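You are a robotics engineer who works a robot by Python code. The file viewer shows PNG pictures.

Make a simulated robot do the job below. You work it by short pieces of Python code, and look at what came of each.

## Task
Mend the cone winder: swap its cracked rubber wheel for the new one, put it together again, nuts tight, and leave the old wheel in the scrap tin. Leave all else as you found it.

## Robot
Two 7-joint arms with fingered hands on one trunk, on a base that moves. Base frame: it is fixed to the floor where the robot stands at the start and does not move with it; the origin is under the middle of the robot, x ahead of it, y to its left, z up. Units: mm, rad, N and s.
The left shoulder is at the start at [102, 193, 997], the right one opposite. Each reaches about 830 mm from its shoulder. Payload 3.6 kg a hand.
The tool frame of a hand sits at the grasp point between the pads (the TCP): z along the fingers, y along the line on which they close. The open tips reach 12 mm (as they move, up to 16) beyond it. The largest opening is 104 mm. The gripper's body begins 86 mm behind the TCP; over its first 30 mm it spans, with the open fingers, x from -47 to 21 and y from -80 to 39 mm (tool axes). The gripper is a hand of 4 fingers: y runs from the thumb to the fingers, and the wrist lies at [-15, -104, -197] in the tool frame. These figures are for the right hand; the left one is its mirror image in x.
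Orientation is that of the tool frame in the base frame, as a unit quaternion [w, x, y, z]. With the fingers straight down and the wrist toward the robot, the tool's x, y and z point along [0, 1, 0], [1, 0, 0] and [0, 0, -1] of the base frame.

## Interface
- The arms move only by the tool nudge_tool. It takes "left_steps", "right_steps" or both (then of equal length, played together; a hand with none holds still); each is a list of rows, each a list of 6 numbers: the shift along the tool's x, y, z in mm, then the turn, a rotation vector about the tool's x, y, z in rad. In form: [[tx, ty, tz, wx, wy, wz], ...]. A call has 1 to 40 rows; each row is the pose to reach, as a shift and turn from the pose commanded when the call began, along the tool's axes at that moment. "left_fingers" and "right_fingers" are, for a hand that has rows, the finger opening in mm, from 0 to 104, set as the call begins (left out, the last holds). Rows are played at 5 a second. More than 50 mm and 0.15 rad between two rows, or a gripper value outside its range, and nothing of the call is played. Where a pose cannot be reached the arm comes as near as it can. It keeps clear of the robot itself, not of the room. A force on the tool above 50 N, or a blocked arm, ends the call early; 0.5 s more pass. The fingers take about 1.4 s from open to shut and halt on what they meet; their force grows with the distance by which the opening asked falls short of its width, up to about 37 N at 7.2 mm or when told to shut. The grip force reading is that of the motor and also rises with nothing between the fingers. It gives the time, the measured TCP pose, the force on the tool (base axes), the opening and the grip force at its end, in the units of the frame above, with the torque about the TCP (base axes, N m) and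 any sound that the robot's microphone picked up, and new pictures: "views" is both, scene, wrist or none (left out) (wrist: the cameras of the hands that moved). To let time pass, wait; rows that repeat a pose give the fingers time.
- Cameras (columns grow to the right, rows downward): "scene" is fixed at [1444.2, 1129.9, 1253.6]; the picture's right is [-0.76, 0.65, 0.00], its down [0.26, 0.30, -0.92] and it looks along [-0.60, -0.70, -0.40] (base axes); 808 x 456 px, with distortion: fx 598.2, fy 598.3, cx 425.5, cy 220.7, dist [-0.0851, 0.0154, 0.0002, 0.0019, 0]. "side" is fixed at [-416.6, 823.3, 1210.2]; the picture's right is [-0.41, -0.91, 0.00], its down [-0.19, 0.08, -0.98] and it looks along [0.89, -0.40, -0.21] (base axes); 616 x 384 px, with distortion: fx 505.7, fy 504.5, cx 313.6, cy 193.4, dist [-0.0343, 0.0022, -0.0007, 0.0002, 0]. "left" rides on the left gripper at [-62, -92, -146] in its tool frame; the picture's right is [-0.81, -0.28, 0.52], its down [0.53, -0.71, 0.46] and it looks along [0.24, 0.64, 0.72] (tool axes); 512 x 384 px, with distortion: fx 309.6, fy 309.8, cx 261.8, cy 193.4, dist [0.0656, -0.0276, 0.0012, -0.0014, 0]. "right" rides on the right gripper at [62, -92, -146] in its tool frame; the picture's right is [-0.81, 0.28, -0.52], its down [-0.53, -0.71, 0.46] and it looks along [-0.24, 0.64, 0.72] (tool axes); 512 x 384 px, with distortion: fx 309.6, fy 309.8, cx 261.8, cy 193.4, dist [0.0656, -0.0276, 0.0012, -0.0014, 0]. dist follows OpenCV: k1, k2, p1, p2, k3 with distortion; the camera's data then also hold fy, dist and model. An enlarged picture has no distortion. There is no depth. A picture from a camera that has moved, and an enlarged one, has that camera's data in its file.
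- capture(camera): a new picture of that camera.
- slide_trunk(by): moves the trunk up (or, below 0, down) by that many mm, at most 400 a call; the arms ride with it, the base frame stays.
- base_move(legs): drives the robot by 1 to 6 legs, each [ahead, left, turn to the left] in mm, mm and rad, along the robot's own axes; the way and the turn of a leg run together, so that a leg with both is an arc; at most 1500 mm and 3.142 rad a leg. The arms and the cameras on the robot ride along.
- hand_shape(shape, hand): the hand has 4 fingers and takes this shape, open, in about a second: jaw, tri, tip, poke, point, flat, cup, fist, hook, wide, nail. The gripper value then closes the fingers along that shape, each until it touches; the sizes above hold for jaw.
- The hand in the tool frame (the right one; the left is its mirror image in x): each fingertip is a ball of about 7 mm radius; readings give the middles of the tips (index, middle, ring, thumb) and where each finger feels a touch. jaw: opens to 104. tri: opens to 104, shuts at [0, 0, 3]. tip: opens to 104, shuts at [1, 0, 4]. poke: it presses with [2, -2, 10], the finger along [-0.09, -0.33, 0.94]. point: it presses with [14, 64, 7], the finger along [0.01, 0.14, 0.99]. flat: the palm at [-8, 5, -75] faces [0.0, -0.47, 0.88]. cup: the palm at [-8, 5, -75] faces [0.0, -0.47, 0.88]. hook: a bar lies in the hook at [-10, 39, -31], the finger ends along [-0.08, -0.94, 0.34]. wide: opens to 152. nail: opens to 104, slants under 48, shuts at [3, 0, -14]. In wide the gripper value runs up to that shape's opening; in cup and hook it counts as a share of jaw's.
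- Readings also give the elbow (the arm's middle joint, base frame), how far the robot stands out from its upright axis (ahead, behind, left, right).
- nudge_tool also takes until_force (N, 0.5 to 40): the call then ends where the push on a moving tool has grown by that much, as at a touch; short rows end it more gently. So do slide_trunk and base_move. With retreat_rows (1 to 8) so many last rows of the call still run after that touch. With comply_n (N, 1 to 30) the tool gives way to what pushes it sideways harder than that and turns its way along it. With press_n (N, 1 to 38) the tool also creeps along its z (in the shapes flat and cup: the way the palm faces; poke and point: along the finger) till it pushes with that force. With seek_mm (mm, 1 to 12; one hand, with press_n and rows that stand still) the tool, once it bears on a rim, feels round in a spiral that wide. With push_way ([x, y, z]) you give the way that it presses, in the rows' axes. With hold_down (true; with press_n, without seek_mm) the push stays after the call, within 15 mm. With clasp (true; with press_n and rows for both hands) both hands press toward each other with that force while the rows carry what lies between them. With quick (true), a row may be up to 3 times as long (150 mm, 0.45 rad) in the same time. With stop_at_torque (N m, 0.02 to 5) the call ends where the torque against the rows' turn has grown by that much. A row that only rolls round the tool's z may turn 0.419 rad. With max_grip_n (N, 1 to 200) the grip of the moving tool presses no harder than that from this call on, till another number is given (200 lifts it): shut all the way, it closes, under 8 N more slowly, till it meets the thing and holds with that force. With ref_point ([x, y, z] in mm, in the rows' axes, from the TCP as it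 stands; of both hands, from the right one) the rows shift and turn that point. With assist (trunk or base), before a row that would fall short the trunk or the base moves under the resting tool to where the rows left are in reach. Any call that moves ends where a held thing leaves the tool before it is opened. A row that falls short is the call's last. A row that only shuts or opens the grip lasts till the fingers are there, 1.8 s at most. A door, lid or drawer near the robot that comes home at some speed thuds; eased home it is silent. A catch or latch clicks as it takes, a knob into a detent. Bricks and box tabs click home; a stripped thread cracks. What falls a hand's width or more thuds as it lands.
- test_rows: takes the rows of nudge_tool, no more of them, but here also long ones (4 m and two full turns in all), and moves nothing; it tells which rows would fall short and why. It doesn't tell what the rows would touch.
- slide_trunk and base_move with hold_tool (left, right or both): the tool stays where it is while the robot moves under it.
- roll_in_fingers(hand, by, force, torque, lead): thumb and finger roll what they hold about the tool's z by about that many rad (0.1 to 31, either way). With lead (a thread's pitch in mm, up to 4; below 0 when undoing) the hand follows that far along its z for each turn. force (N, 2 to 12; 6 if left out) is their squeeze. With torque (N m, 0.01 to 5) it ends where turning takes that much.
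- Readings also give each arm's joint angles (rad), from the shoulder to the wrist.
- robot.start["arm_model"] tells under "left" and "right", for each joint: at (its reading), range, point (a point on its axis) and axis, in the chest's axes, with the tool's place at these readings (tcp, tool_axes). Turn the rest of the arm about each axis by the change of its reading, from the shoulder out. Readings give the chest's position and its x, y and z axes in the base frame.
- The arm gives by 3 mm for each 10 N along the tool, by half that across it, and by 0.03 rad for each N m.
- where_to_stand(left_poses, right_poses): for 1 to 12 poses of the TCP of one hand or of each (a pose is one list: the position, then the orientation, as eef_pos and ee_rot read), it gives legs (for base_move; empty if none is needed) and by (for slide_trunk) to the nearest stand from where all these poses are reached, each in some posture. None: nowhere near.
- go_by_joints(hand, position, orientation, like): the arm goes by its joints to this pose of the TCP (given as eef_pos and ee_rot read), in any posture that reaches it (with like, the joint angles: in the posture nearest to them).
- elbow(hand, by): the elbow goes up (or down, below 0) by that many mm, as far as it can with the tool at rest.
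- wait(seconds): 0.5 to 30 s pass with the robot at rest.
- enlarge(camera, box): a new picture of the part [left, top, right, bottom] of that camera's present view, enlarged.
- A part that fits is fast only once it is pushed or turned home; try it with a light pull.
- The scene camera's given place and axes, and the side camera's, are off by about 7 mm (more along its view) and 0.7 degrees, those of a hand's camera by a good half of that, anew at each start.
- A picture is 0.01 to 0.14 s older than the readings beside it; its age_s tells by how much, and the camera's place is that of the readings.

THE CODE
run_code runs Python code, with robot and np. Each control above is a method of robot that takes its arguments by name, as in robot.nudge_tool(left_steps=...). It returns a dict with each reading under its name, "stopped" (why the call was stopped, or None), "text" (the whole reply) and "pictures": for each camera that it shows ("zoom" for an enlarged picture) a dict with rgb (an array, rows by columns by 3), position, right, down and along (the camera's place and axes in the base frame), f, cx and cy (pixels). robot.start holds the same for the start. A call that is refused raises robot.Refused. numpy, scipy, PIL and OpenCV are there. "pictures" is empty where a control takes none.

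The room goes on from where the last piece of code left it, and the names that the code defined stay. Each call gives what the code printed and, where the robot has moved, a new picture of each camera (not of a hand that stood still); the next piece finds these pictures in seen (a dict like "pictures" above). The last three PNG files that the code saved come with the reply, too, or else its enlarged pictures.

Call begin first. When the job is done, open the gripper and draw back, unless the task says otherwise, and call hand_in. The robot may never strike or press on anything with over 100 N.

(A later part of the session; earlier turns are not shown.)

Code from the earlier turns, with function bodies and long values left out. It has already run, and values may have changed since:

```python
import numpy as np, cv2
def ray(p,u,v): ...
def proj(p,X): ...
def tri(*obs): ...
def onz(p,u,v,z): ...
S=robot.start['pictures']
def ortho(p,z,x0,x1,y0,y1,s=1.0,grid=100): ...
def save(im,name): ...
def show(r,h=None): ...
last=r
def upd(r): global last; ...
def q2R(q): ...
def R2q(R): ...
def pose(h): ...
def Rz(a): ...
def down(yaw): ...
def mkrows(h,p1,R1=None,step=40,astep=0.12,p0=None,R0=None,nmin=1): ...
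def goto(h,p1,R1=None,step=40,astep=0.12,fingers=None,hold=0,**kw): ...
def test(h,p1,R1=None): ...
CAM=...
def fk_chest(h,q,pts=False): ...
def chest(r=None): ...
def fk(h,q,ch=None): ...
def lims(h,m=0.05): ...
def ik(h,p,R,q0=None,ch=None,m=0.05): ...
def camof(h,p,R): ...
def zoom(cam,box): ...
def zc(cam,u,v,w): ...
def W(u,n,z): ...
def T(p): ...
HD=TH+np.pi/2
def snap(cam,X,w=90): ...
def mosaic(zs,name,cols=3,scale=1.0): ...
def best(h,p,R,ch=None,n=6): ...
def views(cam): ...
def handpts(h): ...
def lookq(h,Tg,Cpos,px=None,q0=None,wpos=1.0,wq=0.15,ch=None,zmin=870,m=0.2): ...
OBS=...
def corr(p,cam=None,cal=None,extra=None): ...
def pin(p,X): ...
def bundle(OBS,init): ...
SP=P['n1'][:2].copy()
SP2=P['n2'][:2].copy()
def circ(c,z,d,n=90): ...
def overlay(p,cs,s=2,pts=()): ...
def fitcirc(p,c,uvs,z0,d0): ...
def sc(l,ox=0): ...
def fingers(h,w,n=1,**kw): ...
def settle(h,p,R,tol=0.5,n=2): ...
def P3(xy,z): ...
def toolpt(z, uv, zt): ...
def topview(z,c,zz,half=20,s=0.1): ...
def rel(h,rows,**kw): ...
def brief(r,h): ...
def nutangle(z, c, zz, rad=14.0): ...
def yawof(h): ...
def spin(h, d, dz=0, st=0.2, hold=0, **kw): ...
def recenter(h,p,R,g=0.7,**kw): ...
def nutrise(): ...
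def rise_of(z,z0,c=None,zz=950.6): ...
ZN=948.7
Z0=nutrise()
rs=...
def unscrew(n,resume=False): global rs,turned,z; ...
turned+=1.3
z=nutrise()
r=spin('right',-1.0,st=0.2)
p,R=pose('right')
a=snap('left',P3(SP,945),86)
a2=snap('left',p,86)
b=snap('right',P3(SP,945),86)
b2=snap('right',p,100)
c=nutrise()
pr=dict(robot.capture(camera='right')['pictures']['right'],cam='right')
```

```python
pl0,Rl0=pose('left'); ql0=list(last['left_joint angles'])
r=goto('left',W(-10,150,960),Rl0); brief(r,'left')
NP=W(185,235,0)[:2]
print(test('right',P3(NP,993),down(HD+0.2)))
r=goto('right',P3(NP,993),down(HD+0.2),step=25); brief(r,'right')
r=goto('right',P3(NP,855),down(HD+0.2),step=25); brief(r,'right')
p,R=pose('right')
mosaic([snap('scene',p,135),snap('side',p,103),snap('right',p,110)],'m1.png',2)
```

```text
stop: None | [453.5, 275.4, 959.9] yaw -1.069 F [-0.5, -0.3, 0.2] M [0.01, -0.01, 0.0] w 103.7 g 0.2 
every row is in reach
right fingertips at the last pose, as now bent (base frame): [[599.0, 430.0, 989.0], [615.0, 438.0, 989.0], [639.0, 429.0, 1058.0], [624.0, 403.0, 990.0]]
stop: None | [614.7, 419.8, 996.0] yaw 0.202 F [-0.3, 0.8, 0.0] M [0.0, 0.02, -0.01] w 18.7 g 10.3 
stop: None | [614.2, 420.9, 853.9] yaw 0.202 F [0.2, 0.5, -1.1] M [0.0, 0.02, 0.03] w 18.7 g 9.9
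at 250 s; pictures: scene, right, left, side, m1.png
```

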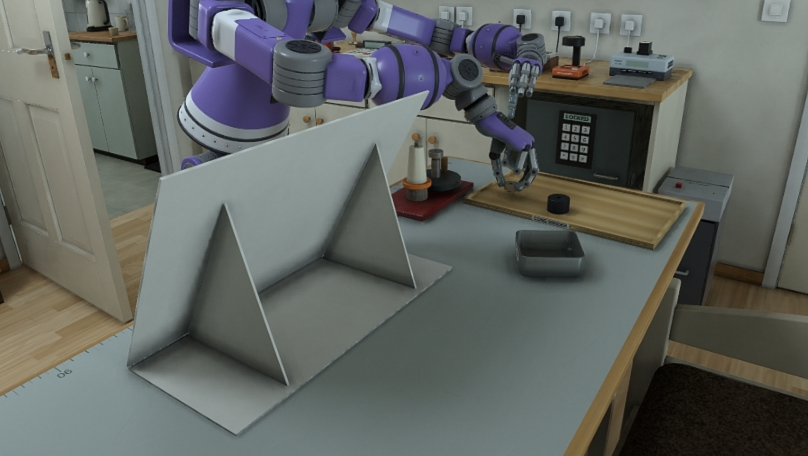

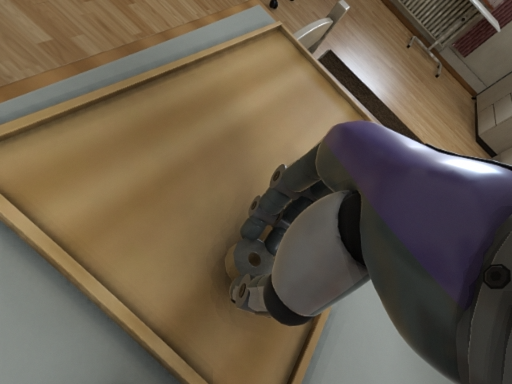

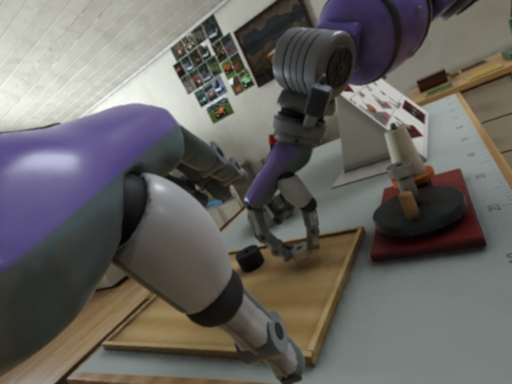

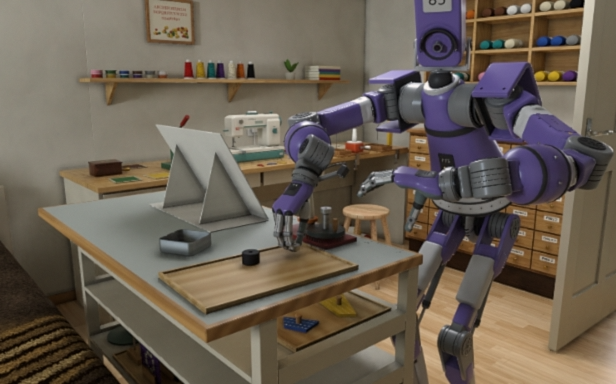

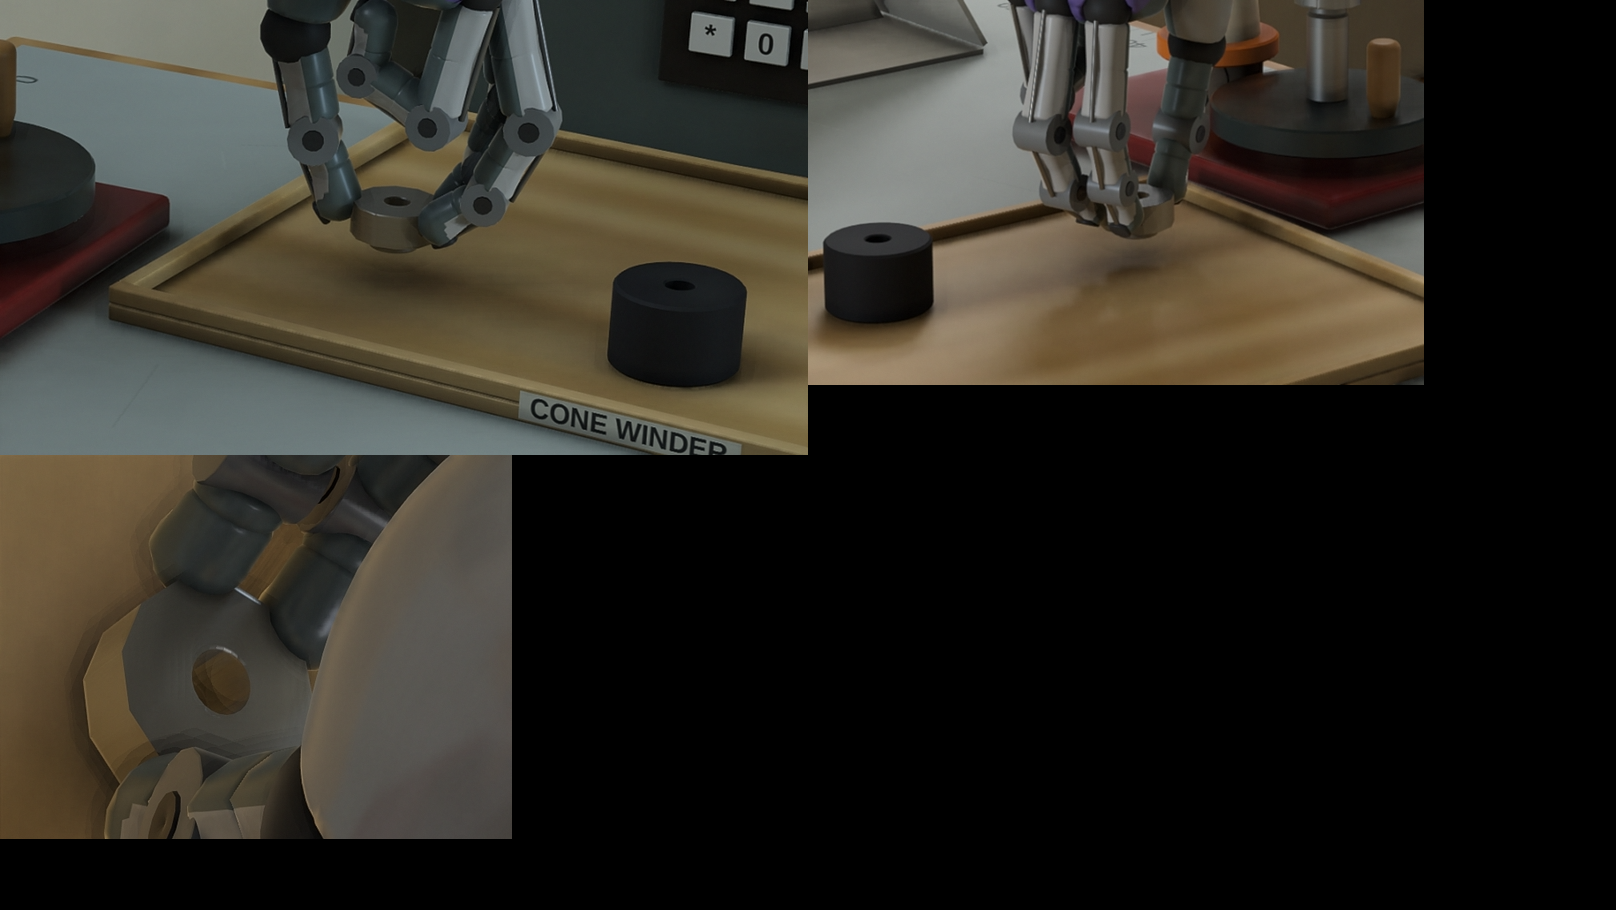

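```python
BTL=tri((corr(S['scene'],'scene'),428,92),(corr(S['side'],'side'),219,133))[0]; BTR=tri((corr(S['scene'],'scene'),160,178),(corr(S['side'],'side'),155,125))[0]
BBL=onz(corr(S['side'],'side'),268,220,823); print(T(BTL),T(BTR),T(BBL))
BOARD=np.array([BBL+(BTL-BBL)*a+(BTR-BTL)*b for a in np.linspace(0,1,16) for b in np.linspace(0,1,22)])
def segd(X,a,b):
    t=np.clip(((X-a)@(b-a))/((b-a)@(b-a)),0,1); return np.linalg.norm(X-(a+t[:,None]*(b-a)),axis=1).min()
def clear(h,q=None,extra=None):
    q=last[h+'_joint angles'] if q is None else q
    p,R,Pj=fk(h,q); obst={'board':BOARD,'spindle':np.array([P3(SP,z) for z in (900,944)]),'crank':np.array([P3(SP2,907)])}
    if extra: obst.update(extra)
    cam=p+R@CAM[h][0]
    return {k:[int(segd(X,Pj[2],Pj[3])-60),int(segd(X,Pj[3],Pj[5])-62),int(segd(X,Pj[5],p+R@np.array([0,-20,-90]))-45),int(segd(X,cam,cam+[0,0,1])-20)] for k,X in obst.items()}, 'elbowT',T(Pj[3]).round()
print(clear('right'))
r=rel('right',[[0,0,8,0,0,0]]); brief(r,'right')
r=rel('right',[[0,0,1.0*i,0,0,0] for i in range(1,13)],until_force=1.5); brief(r,'right')
r=upd(robot.wait(seconds=0.6)); brief(r,'right')
p,R=pose('right'); mosaic([snap('scene',p,135),snap('left',p,86)],'m1.png',2)
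```

```text
[ 493.5  237.8 1084.7] [ 909.8  228.9 1084.4] [484.6  89.1 823. ]
({'board': [174, 149, 236, 331], 'spindle': [181, 56, 91, 153], 'crank': [250, 89, 80, 115]}, 'elbowT', array([ 455.,  -30., 1082.]))
stop: None | [616.4, 420.8, 846.3] yaw 0.204 F [0.0, -0.5, -1.3] M [0.0, 0.0, -0.03] w 18.7 g 10.0 
stop: stopped in row 4 (right hand): the force on the tool changed by as much as was asked; the commanded pose now lies on the row's line, as far along as the tool got | [616.3, 420.0, 843.7] yaw 0.204 F [-1.0, -0.1, -0.8] M [-0.02, -0.01, 0.02] w 19.3 g 9.7 
stop: None | [617.0, 419.5, 842.4] yaw 0.204 F [0.11, -0.05, -0.08] M [-0.01, 0.02, -0.01] w 20.8 g 7.0
at 253 s; pictures: scene, right, side, m1.png
```

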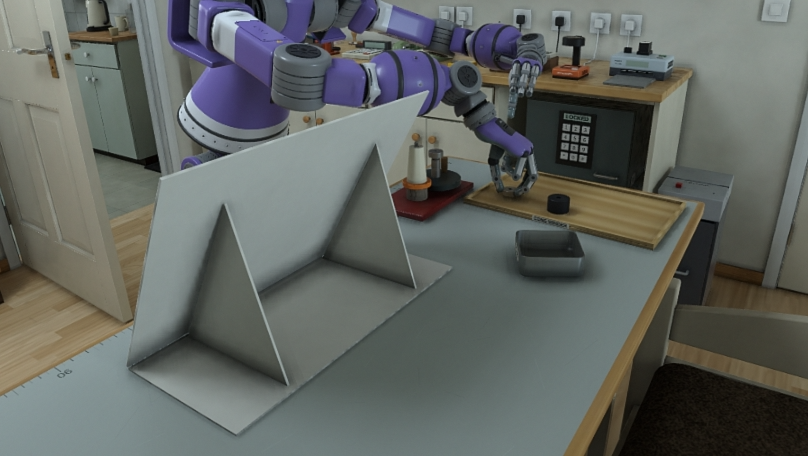

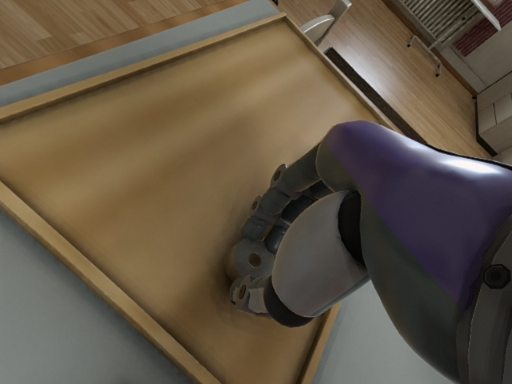

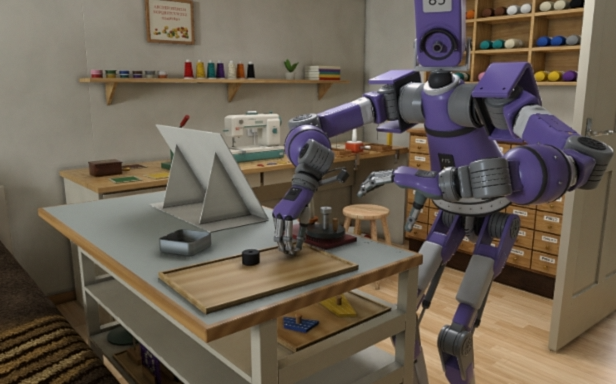

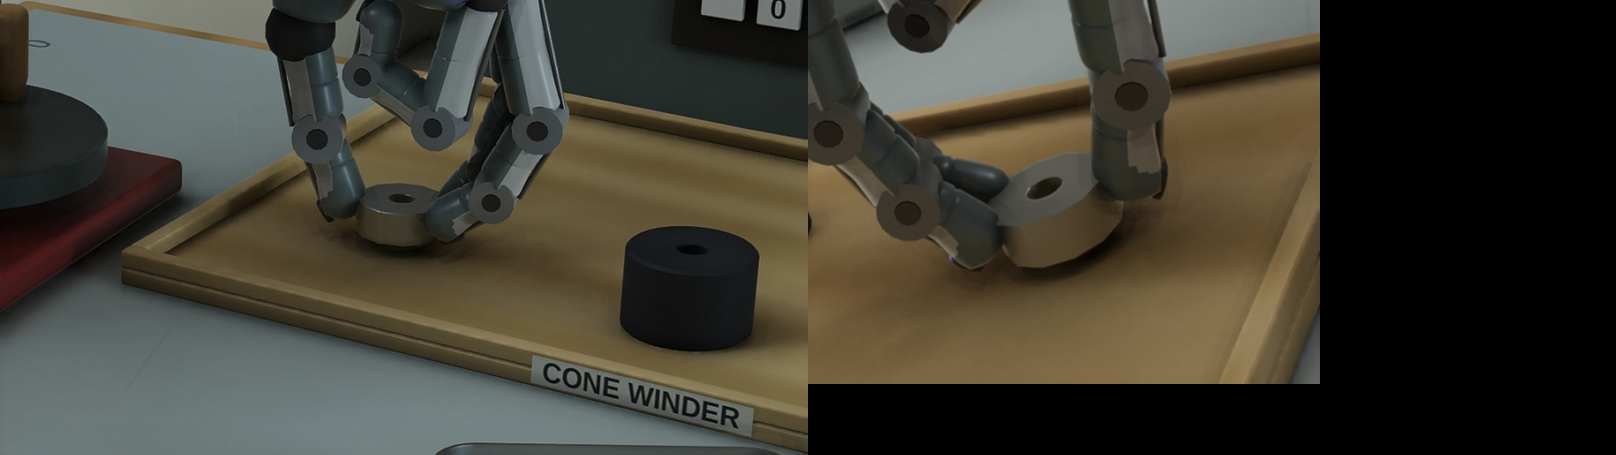

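```python
def wrel(h,dw,n=1,hold=0,**kw):   # world-axis shift
    R=pose(h)[1]; d=R.T@np.array(dw,float)
    rows=[np.r_[d*(i+1)/n,0,0,0] for i in range(n)]
    return rel(h,rows+[rows[-1]]*hold,**kw)
def touch_down(h,nmax,step=1.0,thr=1.0):
    for i in range(nmax):
        r=wrel(h,[0,0,-step],hold=4); brief(r,h)
        if r[h+'_mean force'][2]>thr or r['stopped']: return True
    return False
print(touch_down('right',6,thr=0.7))
```

```text
stop: None | [616.6, 420.0, 842.1] yaw 0.204 F [-0.09, -0.05, 1.95] M [0.06, -0.01, 0.0] w 19.9 g 10.0 
True
at 254 s; pictures: scene, side
```

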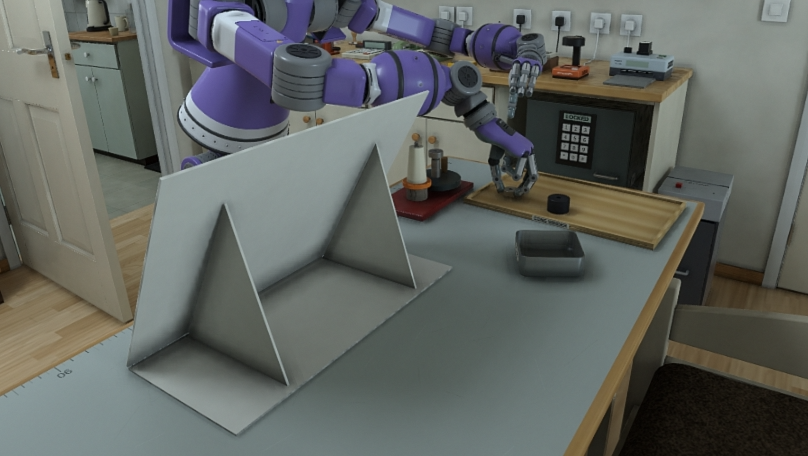

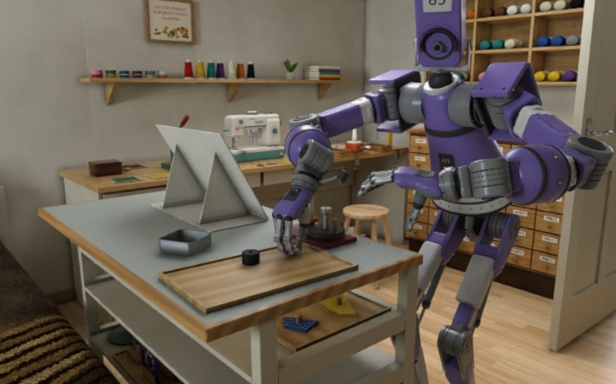

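```python
r=fingers('right',28); r=fingers('right',44); brief(r,'right')
r=wrel('right',[0,0,45],n=3); brief(r,'right')
NUTP=P3(NP,842)
a=snap('right',NUTP,86); b=snap('left',NUTP,86); c=snap('scene',NUTP,135); d=snap('side',NUTP,103)
mosaic([a,b,c,d],'m1.png',2)
```

```text
stop: None | [614.7, 419.5, 841.8] yaw 0.204 F [0.21, -0.16, -0.09] M [0.0, 0.0, 0.03] w 41.9 g 0.0 
stop: None | [615.4, 418.1, 885.7] yaw 0.204 F [0.3, 0.6, 0.7] M [0.02, 0.0, -0.01] w 41.9 g 0.0
at 257 s; pictures: scene, right, side, m1.png
```

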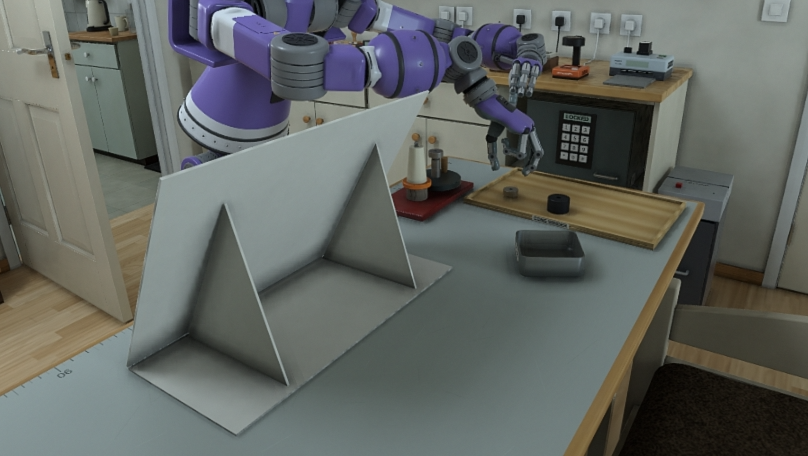

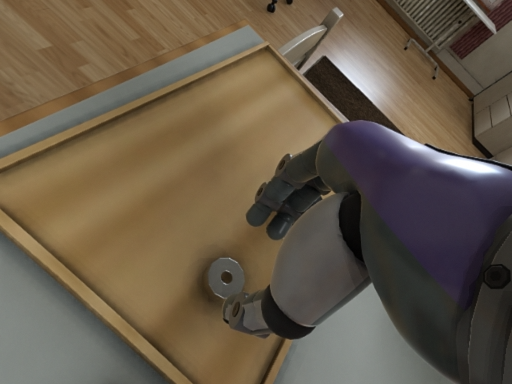

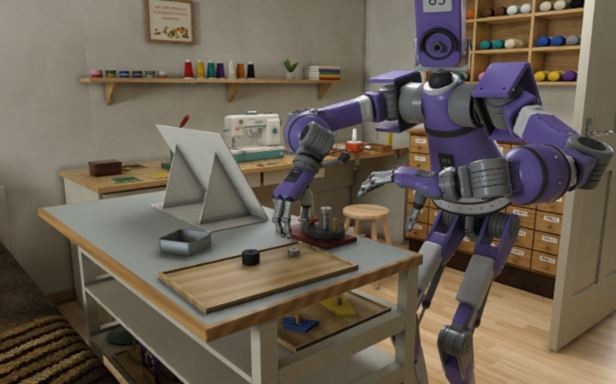

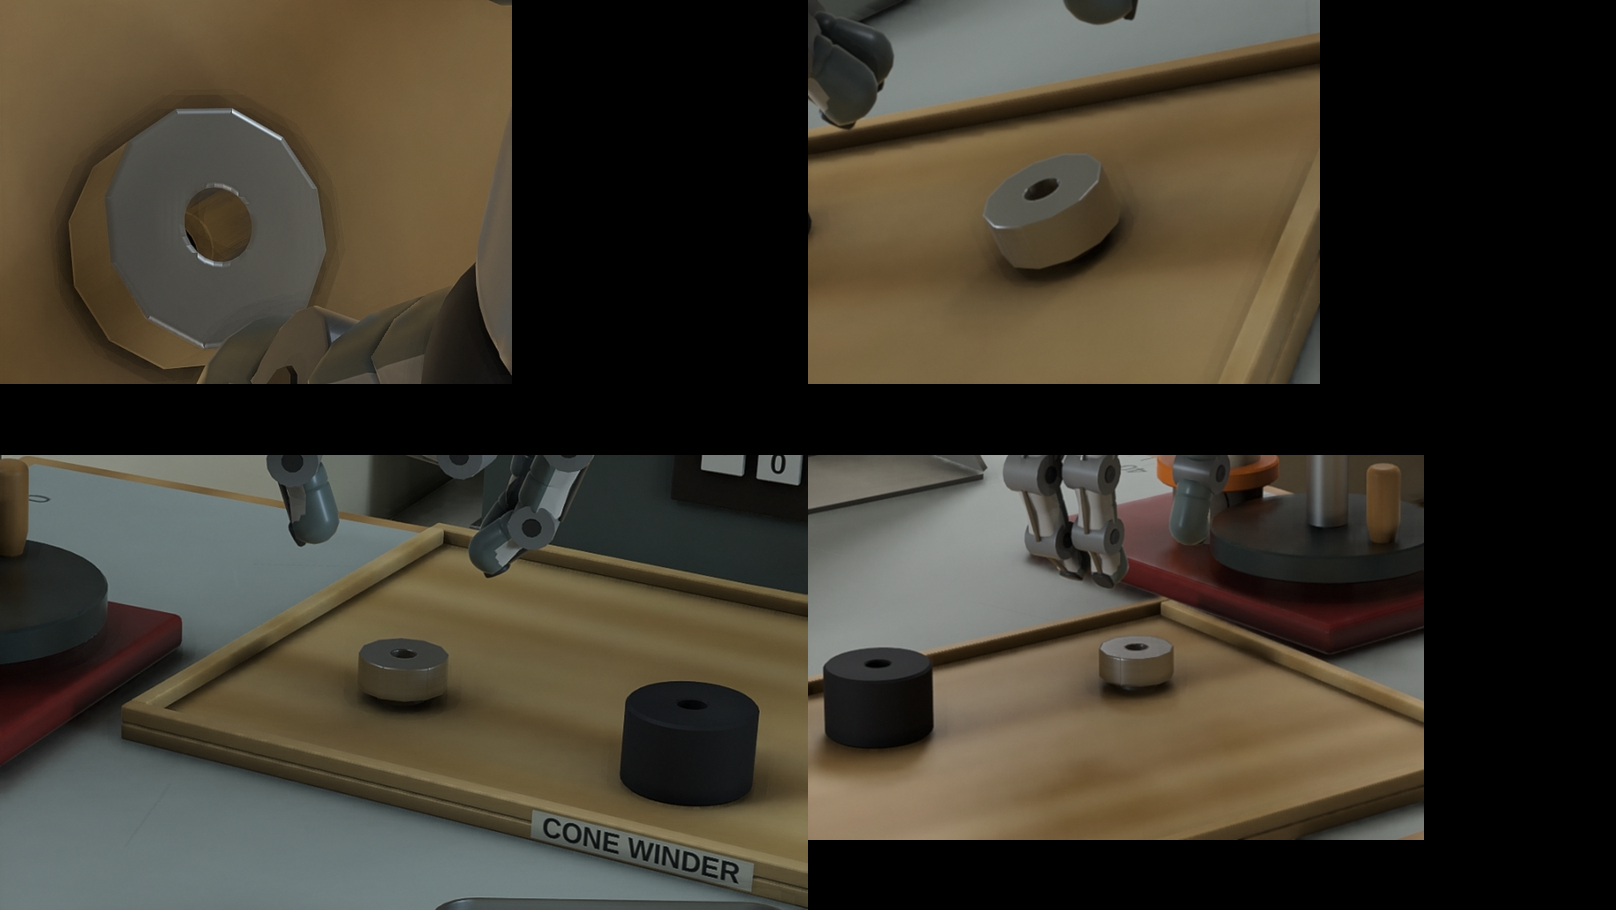

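```python
NUTP,e=tri((corr(a),218,225),(corr(b),1041-808,189),(corr(c),403,653-455),(corr(d),1135-808,647-455)); print(NUTP,e)
OBS+=[('nutR',a,'nt',218,225),('nutL',b,'nt',233,189),(7,c,'nt',403,198),(8,d,'nt',327,192)]
r=goto('right',P3(NP,1000),down(HD+0.2)); 
r=goto('right',P3(SP,1000),down(HD+0.2),fingers=52); r=recenter('right',P3(SP,1000),down(HD+0.2)); brief(r,'right')
r=goto('right',P3(SP,918),down(HD+0.2),step=10,until_force=4); brief(r,'right')
r=recenter('right',P3(SP,918),down(HD+0.2),g=0.6); brief(r,'right')
r=fingers('right',0,n=3,max_grip_n=12); brief(r,'right'); print(r['right_fingertips'],r['right_touch'])
mosaic([snap('scene',P3(SP,915),135),snap('left',P3(SP,915),110)],'m1.png',2)
```

```text
[615.7 419.5 841.2] [1.2, 1.4, 0.2, 0.8]
stop: None | [770.3, 320.2, 999.6] yaw 0.202 F [-0.3, 0.6, -0.3] M [0.01, -0.04, -0.01] w 50.2 g 0.1 
stop: None | [767.0, 322.2, 919.0] yaw 0.196 F [0.0, 0.2, 0.8] M [0.0, 0.03, 0.01] w 50.2 g 0.1 
stop: None | [769.1, 321.2, 918.3] yaw 0.196 F [0.0, 0.3, 0.5] M [-0.03, 0.03, 0.0] w 50.2 g 0.1 
stop: None | [769.0, 321.2, 918.3] yaw 0.196 F [-0.1, 0.11, 0.17] M [0.03, -0.04, -0.02] w 24.2 g 7.0 
[[9.1, 15.7, 3.8], [-8.8, 16.9, 2.9], [-24.4, -7.1, -56.9], [0.3, -22.3, 3.0]] [[5.8, 11.5, 4.3], [-7.9, 11.2, 3.7], None, [-1.2, -16.0, 3.3]]
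at 266 s; pictures: scene, right, side, m1.png
```

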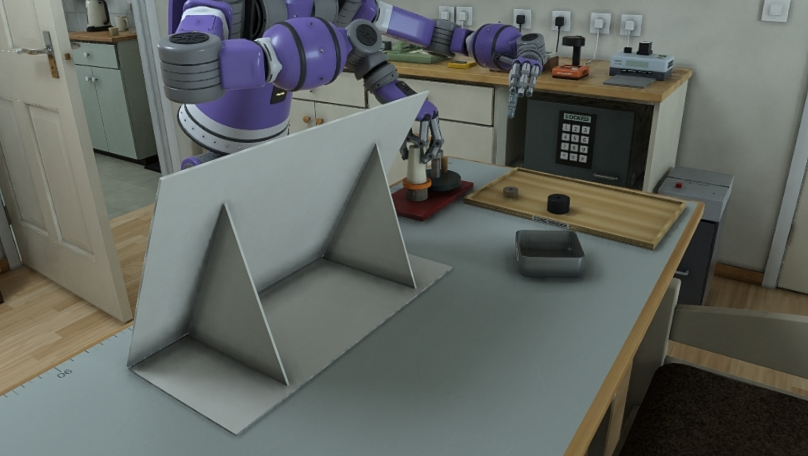

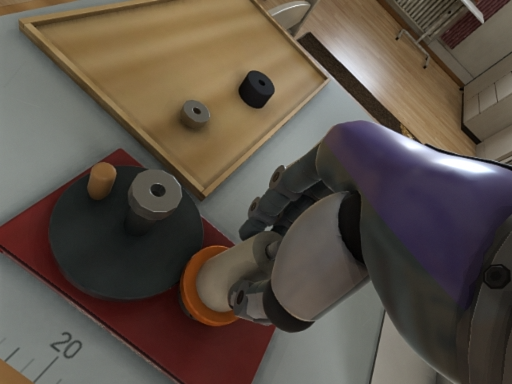

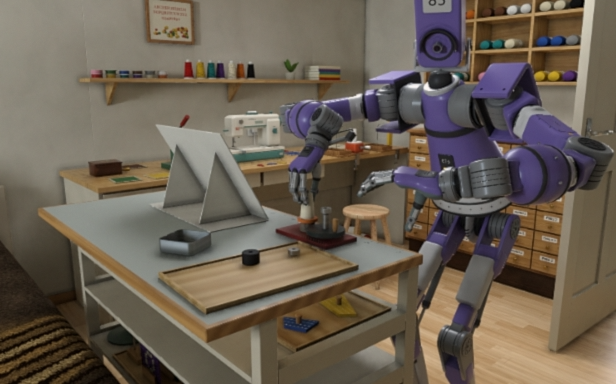

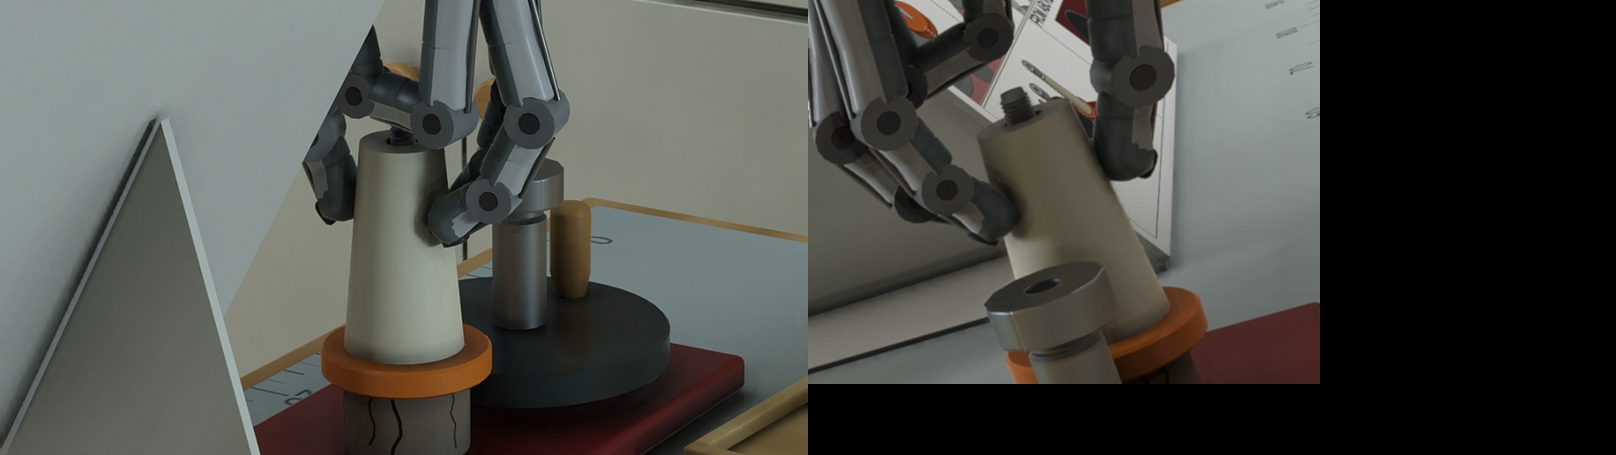

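```python
for d in (10,25,25,20,15):
    r=wrel('right',[0,0,d],n=int(np.ceil(d/5)),hold=2,until_force=6); brief(r,'right')
    if r['stopped']: break
p,R=pose('right'); print(r['right_fingertips'],r['right_touch'])
mosaic([snap('side',p-[0,0,40],103),snap('left',p-[0,0,40],130),snap('scene',P3(SP,905),135),snap('right',p-[0,0,30],130)],'m1.png',2)
```

```text
stop: None | [767.8, 321.8, 926.5] yaw 0.196 F [-1.59, 1.31, -1.05] M [0.03, 0.01, 0.0] w 18.9 g 8.4 
stop: None | [769.3, 321.0, 953.6] yaw 0.196 F [-1.87, 2.73, -0.86] M [0.07, 0.02, 0.02] w 19.3 g 12.1 
stop: None | [767.7, 320.3, 978.4] yaw 0.196 F [-0.43, 1.25, -0.51] M [0.05, 0.02, 0.02] w 20.0 g 8.1 
stop: None | [768.3, 321.5, 998.4] yaw 0.196 F [-0.19, -0.05, 0.1] M [-0.01, 0.0, 0.0] w 20.0 g 8.6 
stop: None | [769.7, 321.0, 1013.7] yaw 0.196 F [-0.18, -0.24, -0.25] M [0.04, -0.01, 0.04] w 20.1 g 8.1 
[[8.7, 14.2, 2.4], [-9.1, 15.2, 3.3], [-24.7, -4.8, -66.5], [-0.2, -21.5, 2.5]] [[7.6, 8.9, 4.2], [-8.3, 11.3, 4.2], None, [-1.3, -16.8, 3.0]]
at 274 s; pictures: scene, right, side, m1.png
```

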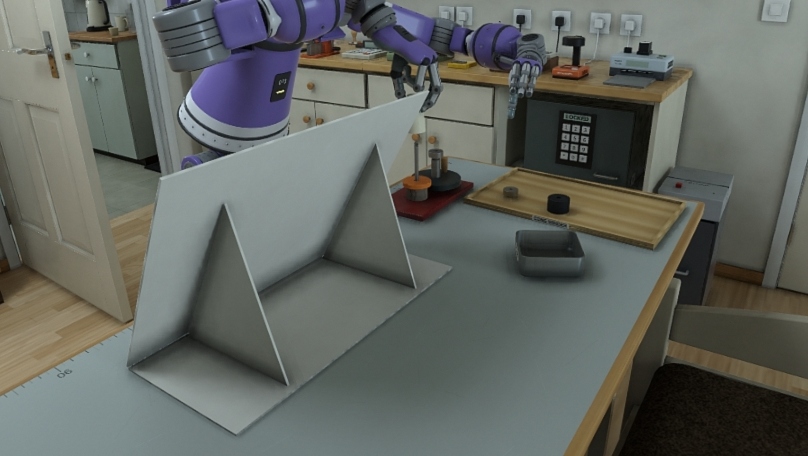

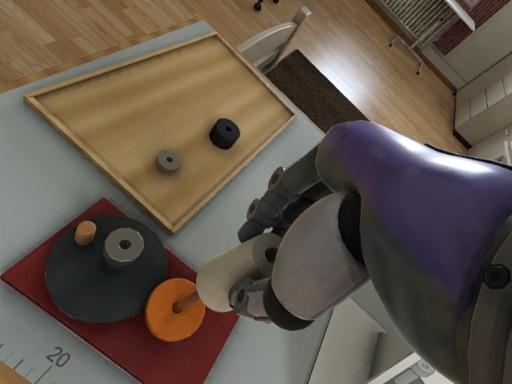

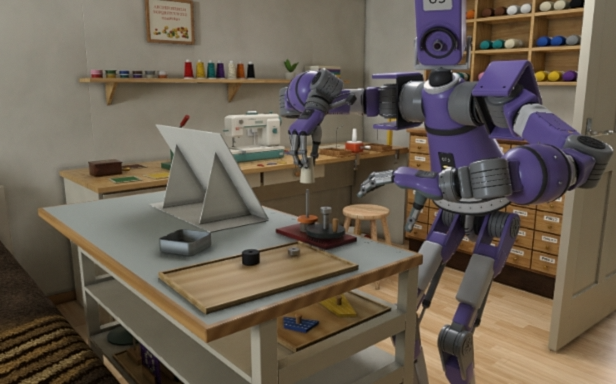

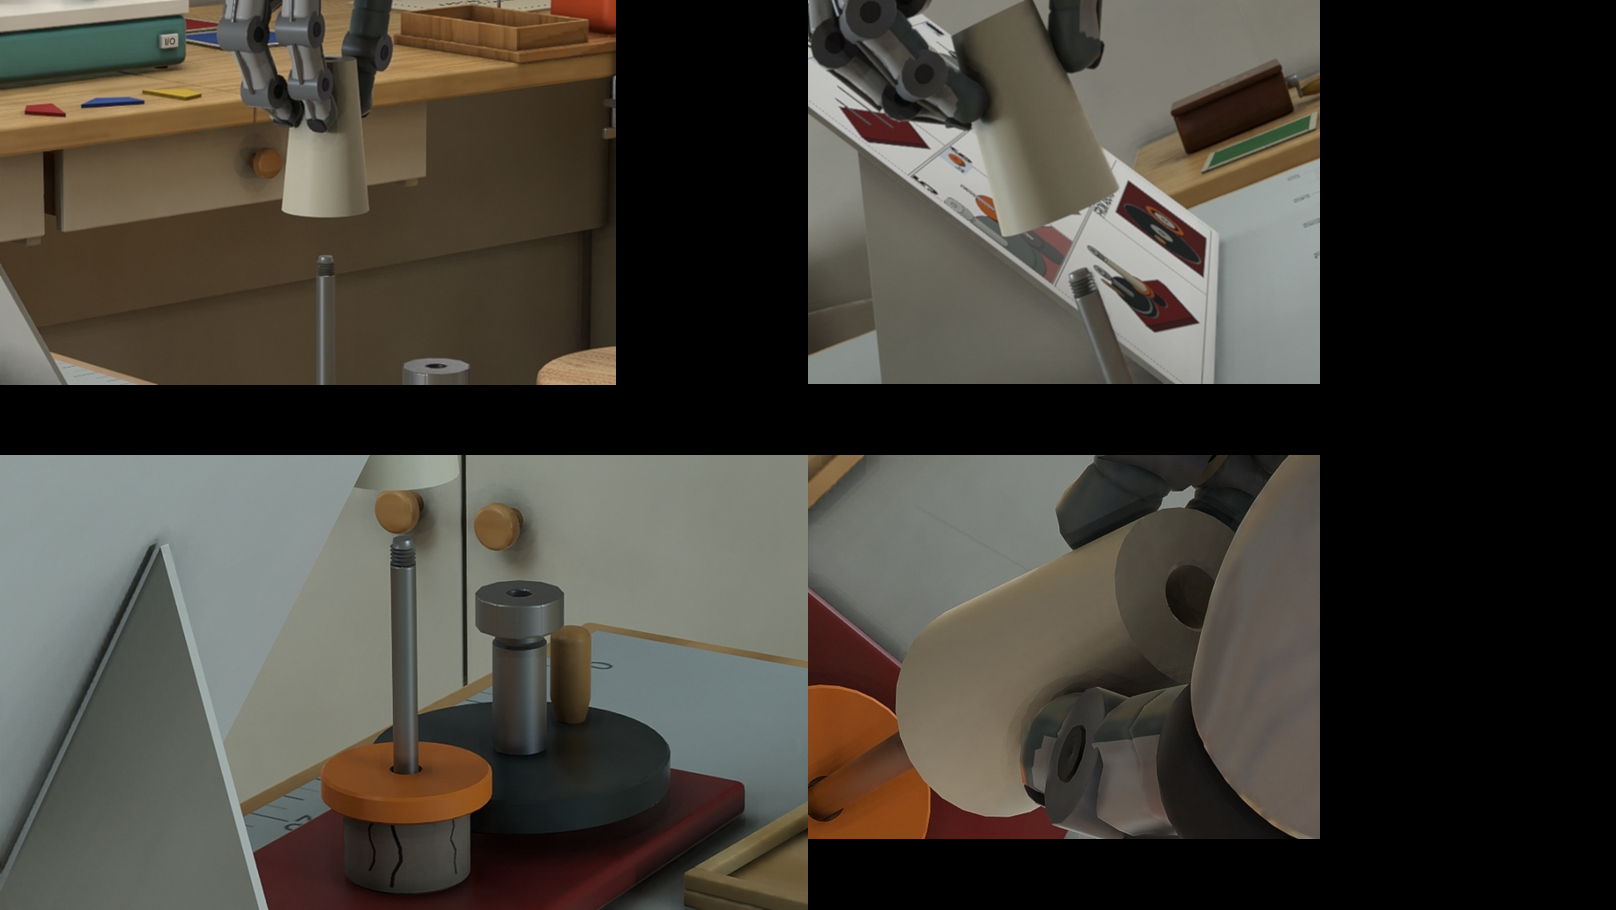

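```python
r=goto('left',W(-110,130,960),Rl0); brief(r,'left')
CP=W(105,270,0)[:2]
print(test('right',P3(CP,885),down(HD+0.2)))
r=goto('right',P3(CP,1013),down(HD+0.2),step=25); brief(r,'right')
q,e,a=ik('right',P3(CP,876),down(HD+0.2)); print(clear('right',q))
r=goto('right',P3(CP,900),down(HD+0.2),step=25); brief(r,'right'); print(clear('right'))
r=goto('right',P3(CP,882),down(HD+0.2),step=5,until_force=3); brief(r,'right')
print(touch_down('right',9,thr=0.8)); print(clear('right'))
p,R=pose('right'); mosaic([snap('scene',p-[0,0,20],135),snap('side',p-[0,0,20],103)],'m1.png',2)
```

```text
stop: None | [368.1, 228.8, 962.5] yaw -1.069 F [0.0, -0.5, -0.1] M [0.02, 0.02, 0.0] w 103.7 g 0.0 
every row is in reach
right fingertips at the last pose, as now bent (base frame): [[514.0, 437.0, 880.0], [528.0, 448.0, 881.0], [552.0, 437.0, 950.0], [539.0, 410.0, 881.0]]
stop: None | [528.7, 427.9, 1013.5] yaw 0.204 F [0.0, 0.0, -0.6] M [-0.02, 0.02, 0.03] w 19.2 g 12.3 
({'board': [201, 196, 310, 409], 'spindle': [135, 86, 173, 241], 'crank': [192, 112, 148, 196]}, 'elbowT', array([ 359.,  -18., 1093.]))
stop: None | [528.0, 428.7, 898.4] yaw 0.196 F [-0.3, -0.2, 0.1] M [0.0, 0.02, -0.01] w 19.5 g 12.4 
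({'board': [204, 200, 314, 411], 'spindle': [146, 102, 185, 249], 'crank': [203, 131, 161, 209]}, 'elbowT', array([ 362.,  -15., 1108.]))
stop: None | [530.2, 429.0, 880.6] yaw 0.196 F [0.5, -0.5, -0.8] M [0.01, -0.01, -0.04] w 19.5 g 11.4 
stop: None | [529.2, 428.9, 879.9] yaw 0.196 F [-0.23, -0.47, -0.11] M [0.0, 0.02, 0.01] w 19.5 g 12.5 
stop: None | [529.9, 429.9, 879.3] yaw 0.196 F [-0.15, 0.07, -0.47] M [0.02, -0.04, 0.0] w 20.0 g 8.6 
stop: None | [530.1, 429.5, 878.6] yaw 0.196 F [0.47, 0.06, -0.35] M [0.02, 0.01, 0.03] w 20.0 g 7.7 
stop: None | [528.9, 430.4, 876.9] yaw 0.196 F [0.18, 0.2, -0.04] M [-0.01, 0.02, 0.01] w 20.0 g 8.6 
stop: None | [528.9, 430.5, 876.9] yaw 0.196 F [-0.32, 0.18, -0.4] M [-0.04, -0.01, 0.01] w 19.8 g 8.1 
stop: None | [530.2, 430.1, 876.8] yaw 0.196 F [0.07, 0.0, 0.13] M [0.04, 0.02, 0.0] w 19.8 g 8.5 
stop: None | [530.3, 430.0, 876.7] yaw 0.196 F [0.26, 0.04, 1.86] M [0.01, 0.02, -0.01] w 19.3 g 12.1 
True
({'board': [202, 198, 310, 408], 'spindle': [136, 87, 173, 240], 'crank': [193, 112, 148, 195]}, 'elbowT', array([ 358.,  -18., 1096.]))
at 289 s; pictures: scene, right, left, side, m1.png
```

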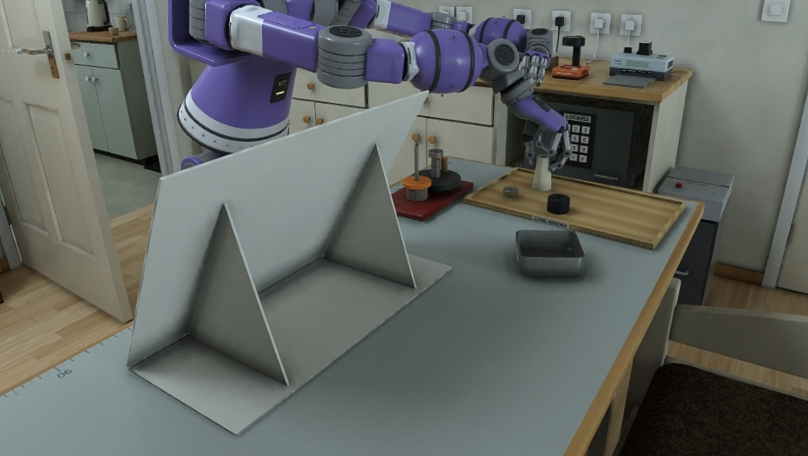

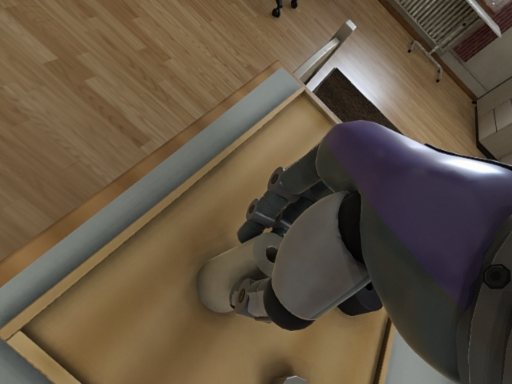

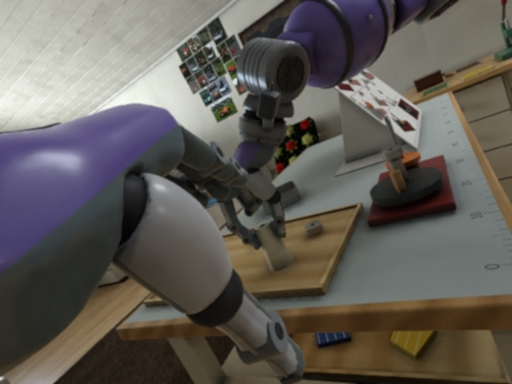

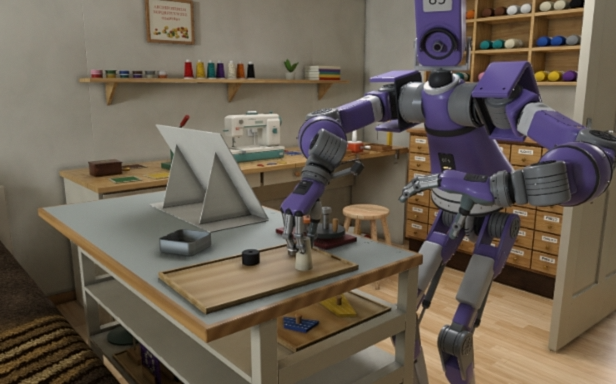

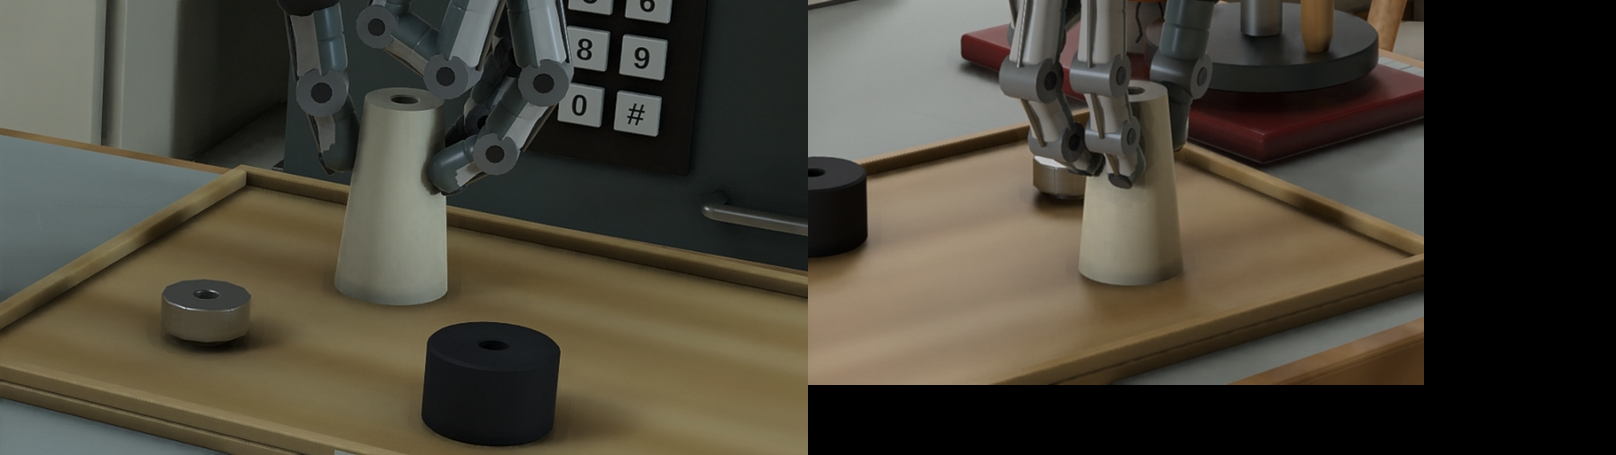

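```python
r=fingers('right',32); r=fingers('right',54); brief(r,'right')
r=wrel('right',[0,0,60],n=4); brief(r,'right')
X=P3(CP,893)
a=snap('right',X,86); c=snap('scene',X,135); d=snap('side',X,103)
mosaic([a,c,d],'m1.png',2)
r=wrel('right',[0,0,80],n=3); brief(r,'right')
```

```text
stop: None | [531.0, 429.9, 873.6] yaw 0.196 F [0.08, 0.2, -0.29] M [-0.01, 0.02, -0.01] w 52.2 g 0.0 
stop: None | [531.4, 428.2, 936.3] yaw 0.202 F [0.0, 0.0, -0.6] M [-0.01, 0.0, 0.02] w 52.2 g 0.0 
stop: None | [530.9, 430.0, 1015.4] yaw 0.202 F [-0.8, -0.4, 0.6] M [0.03, -0.02, 0.02] w 52.2 g 0.1
at 293 s; pictures: scene, right, side, m1.png
```

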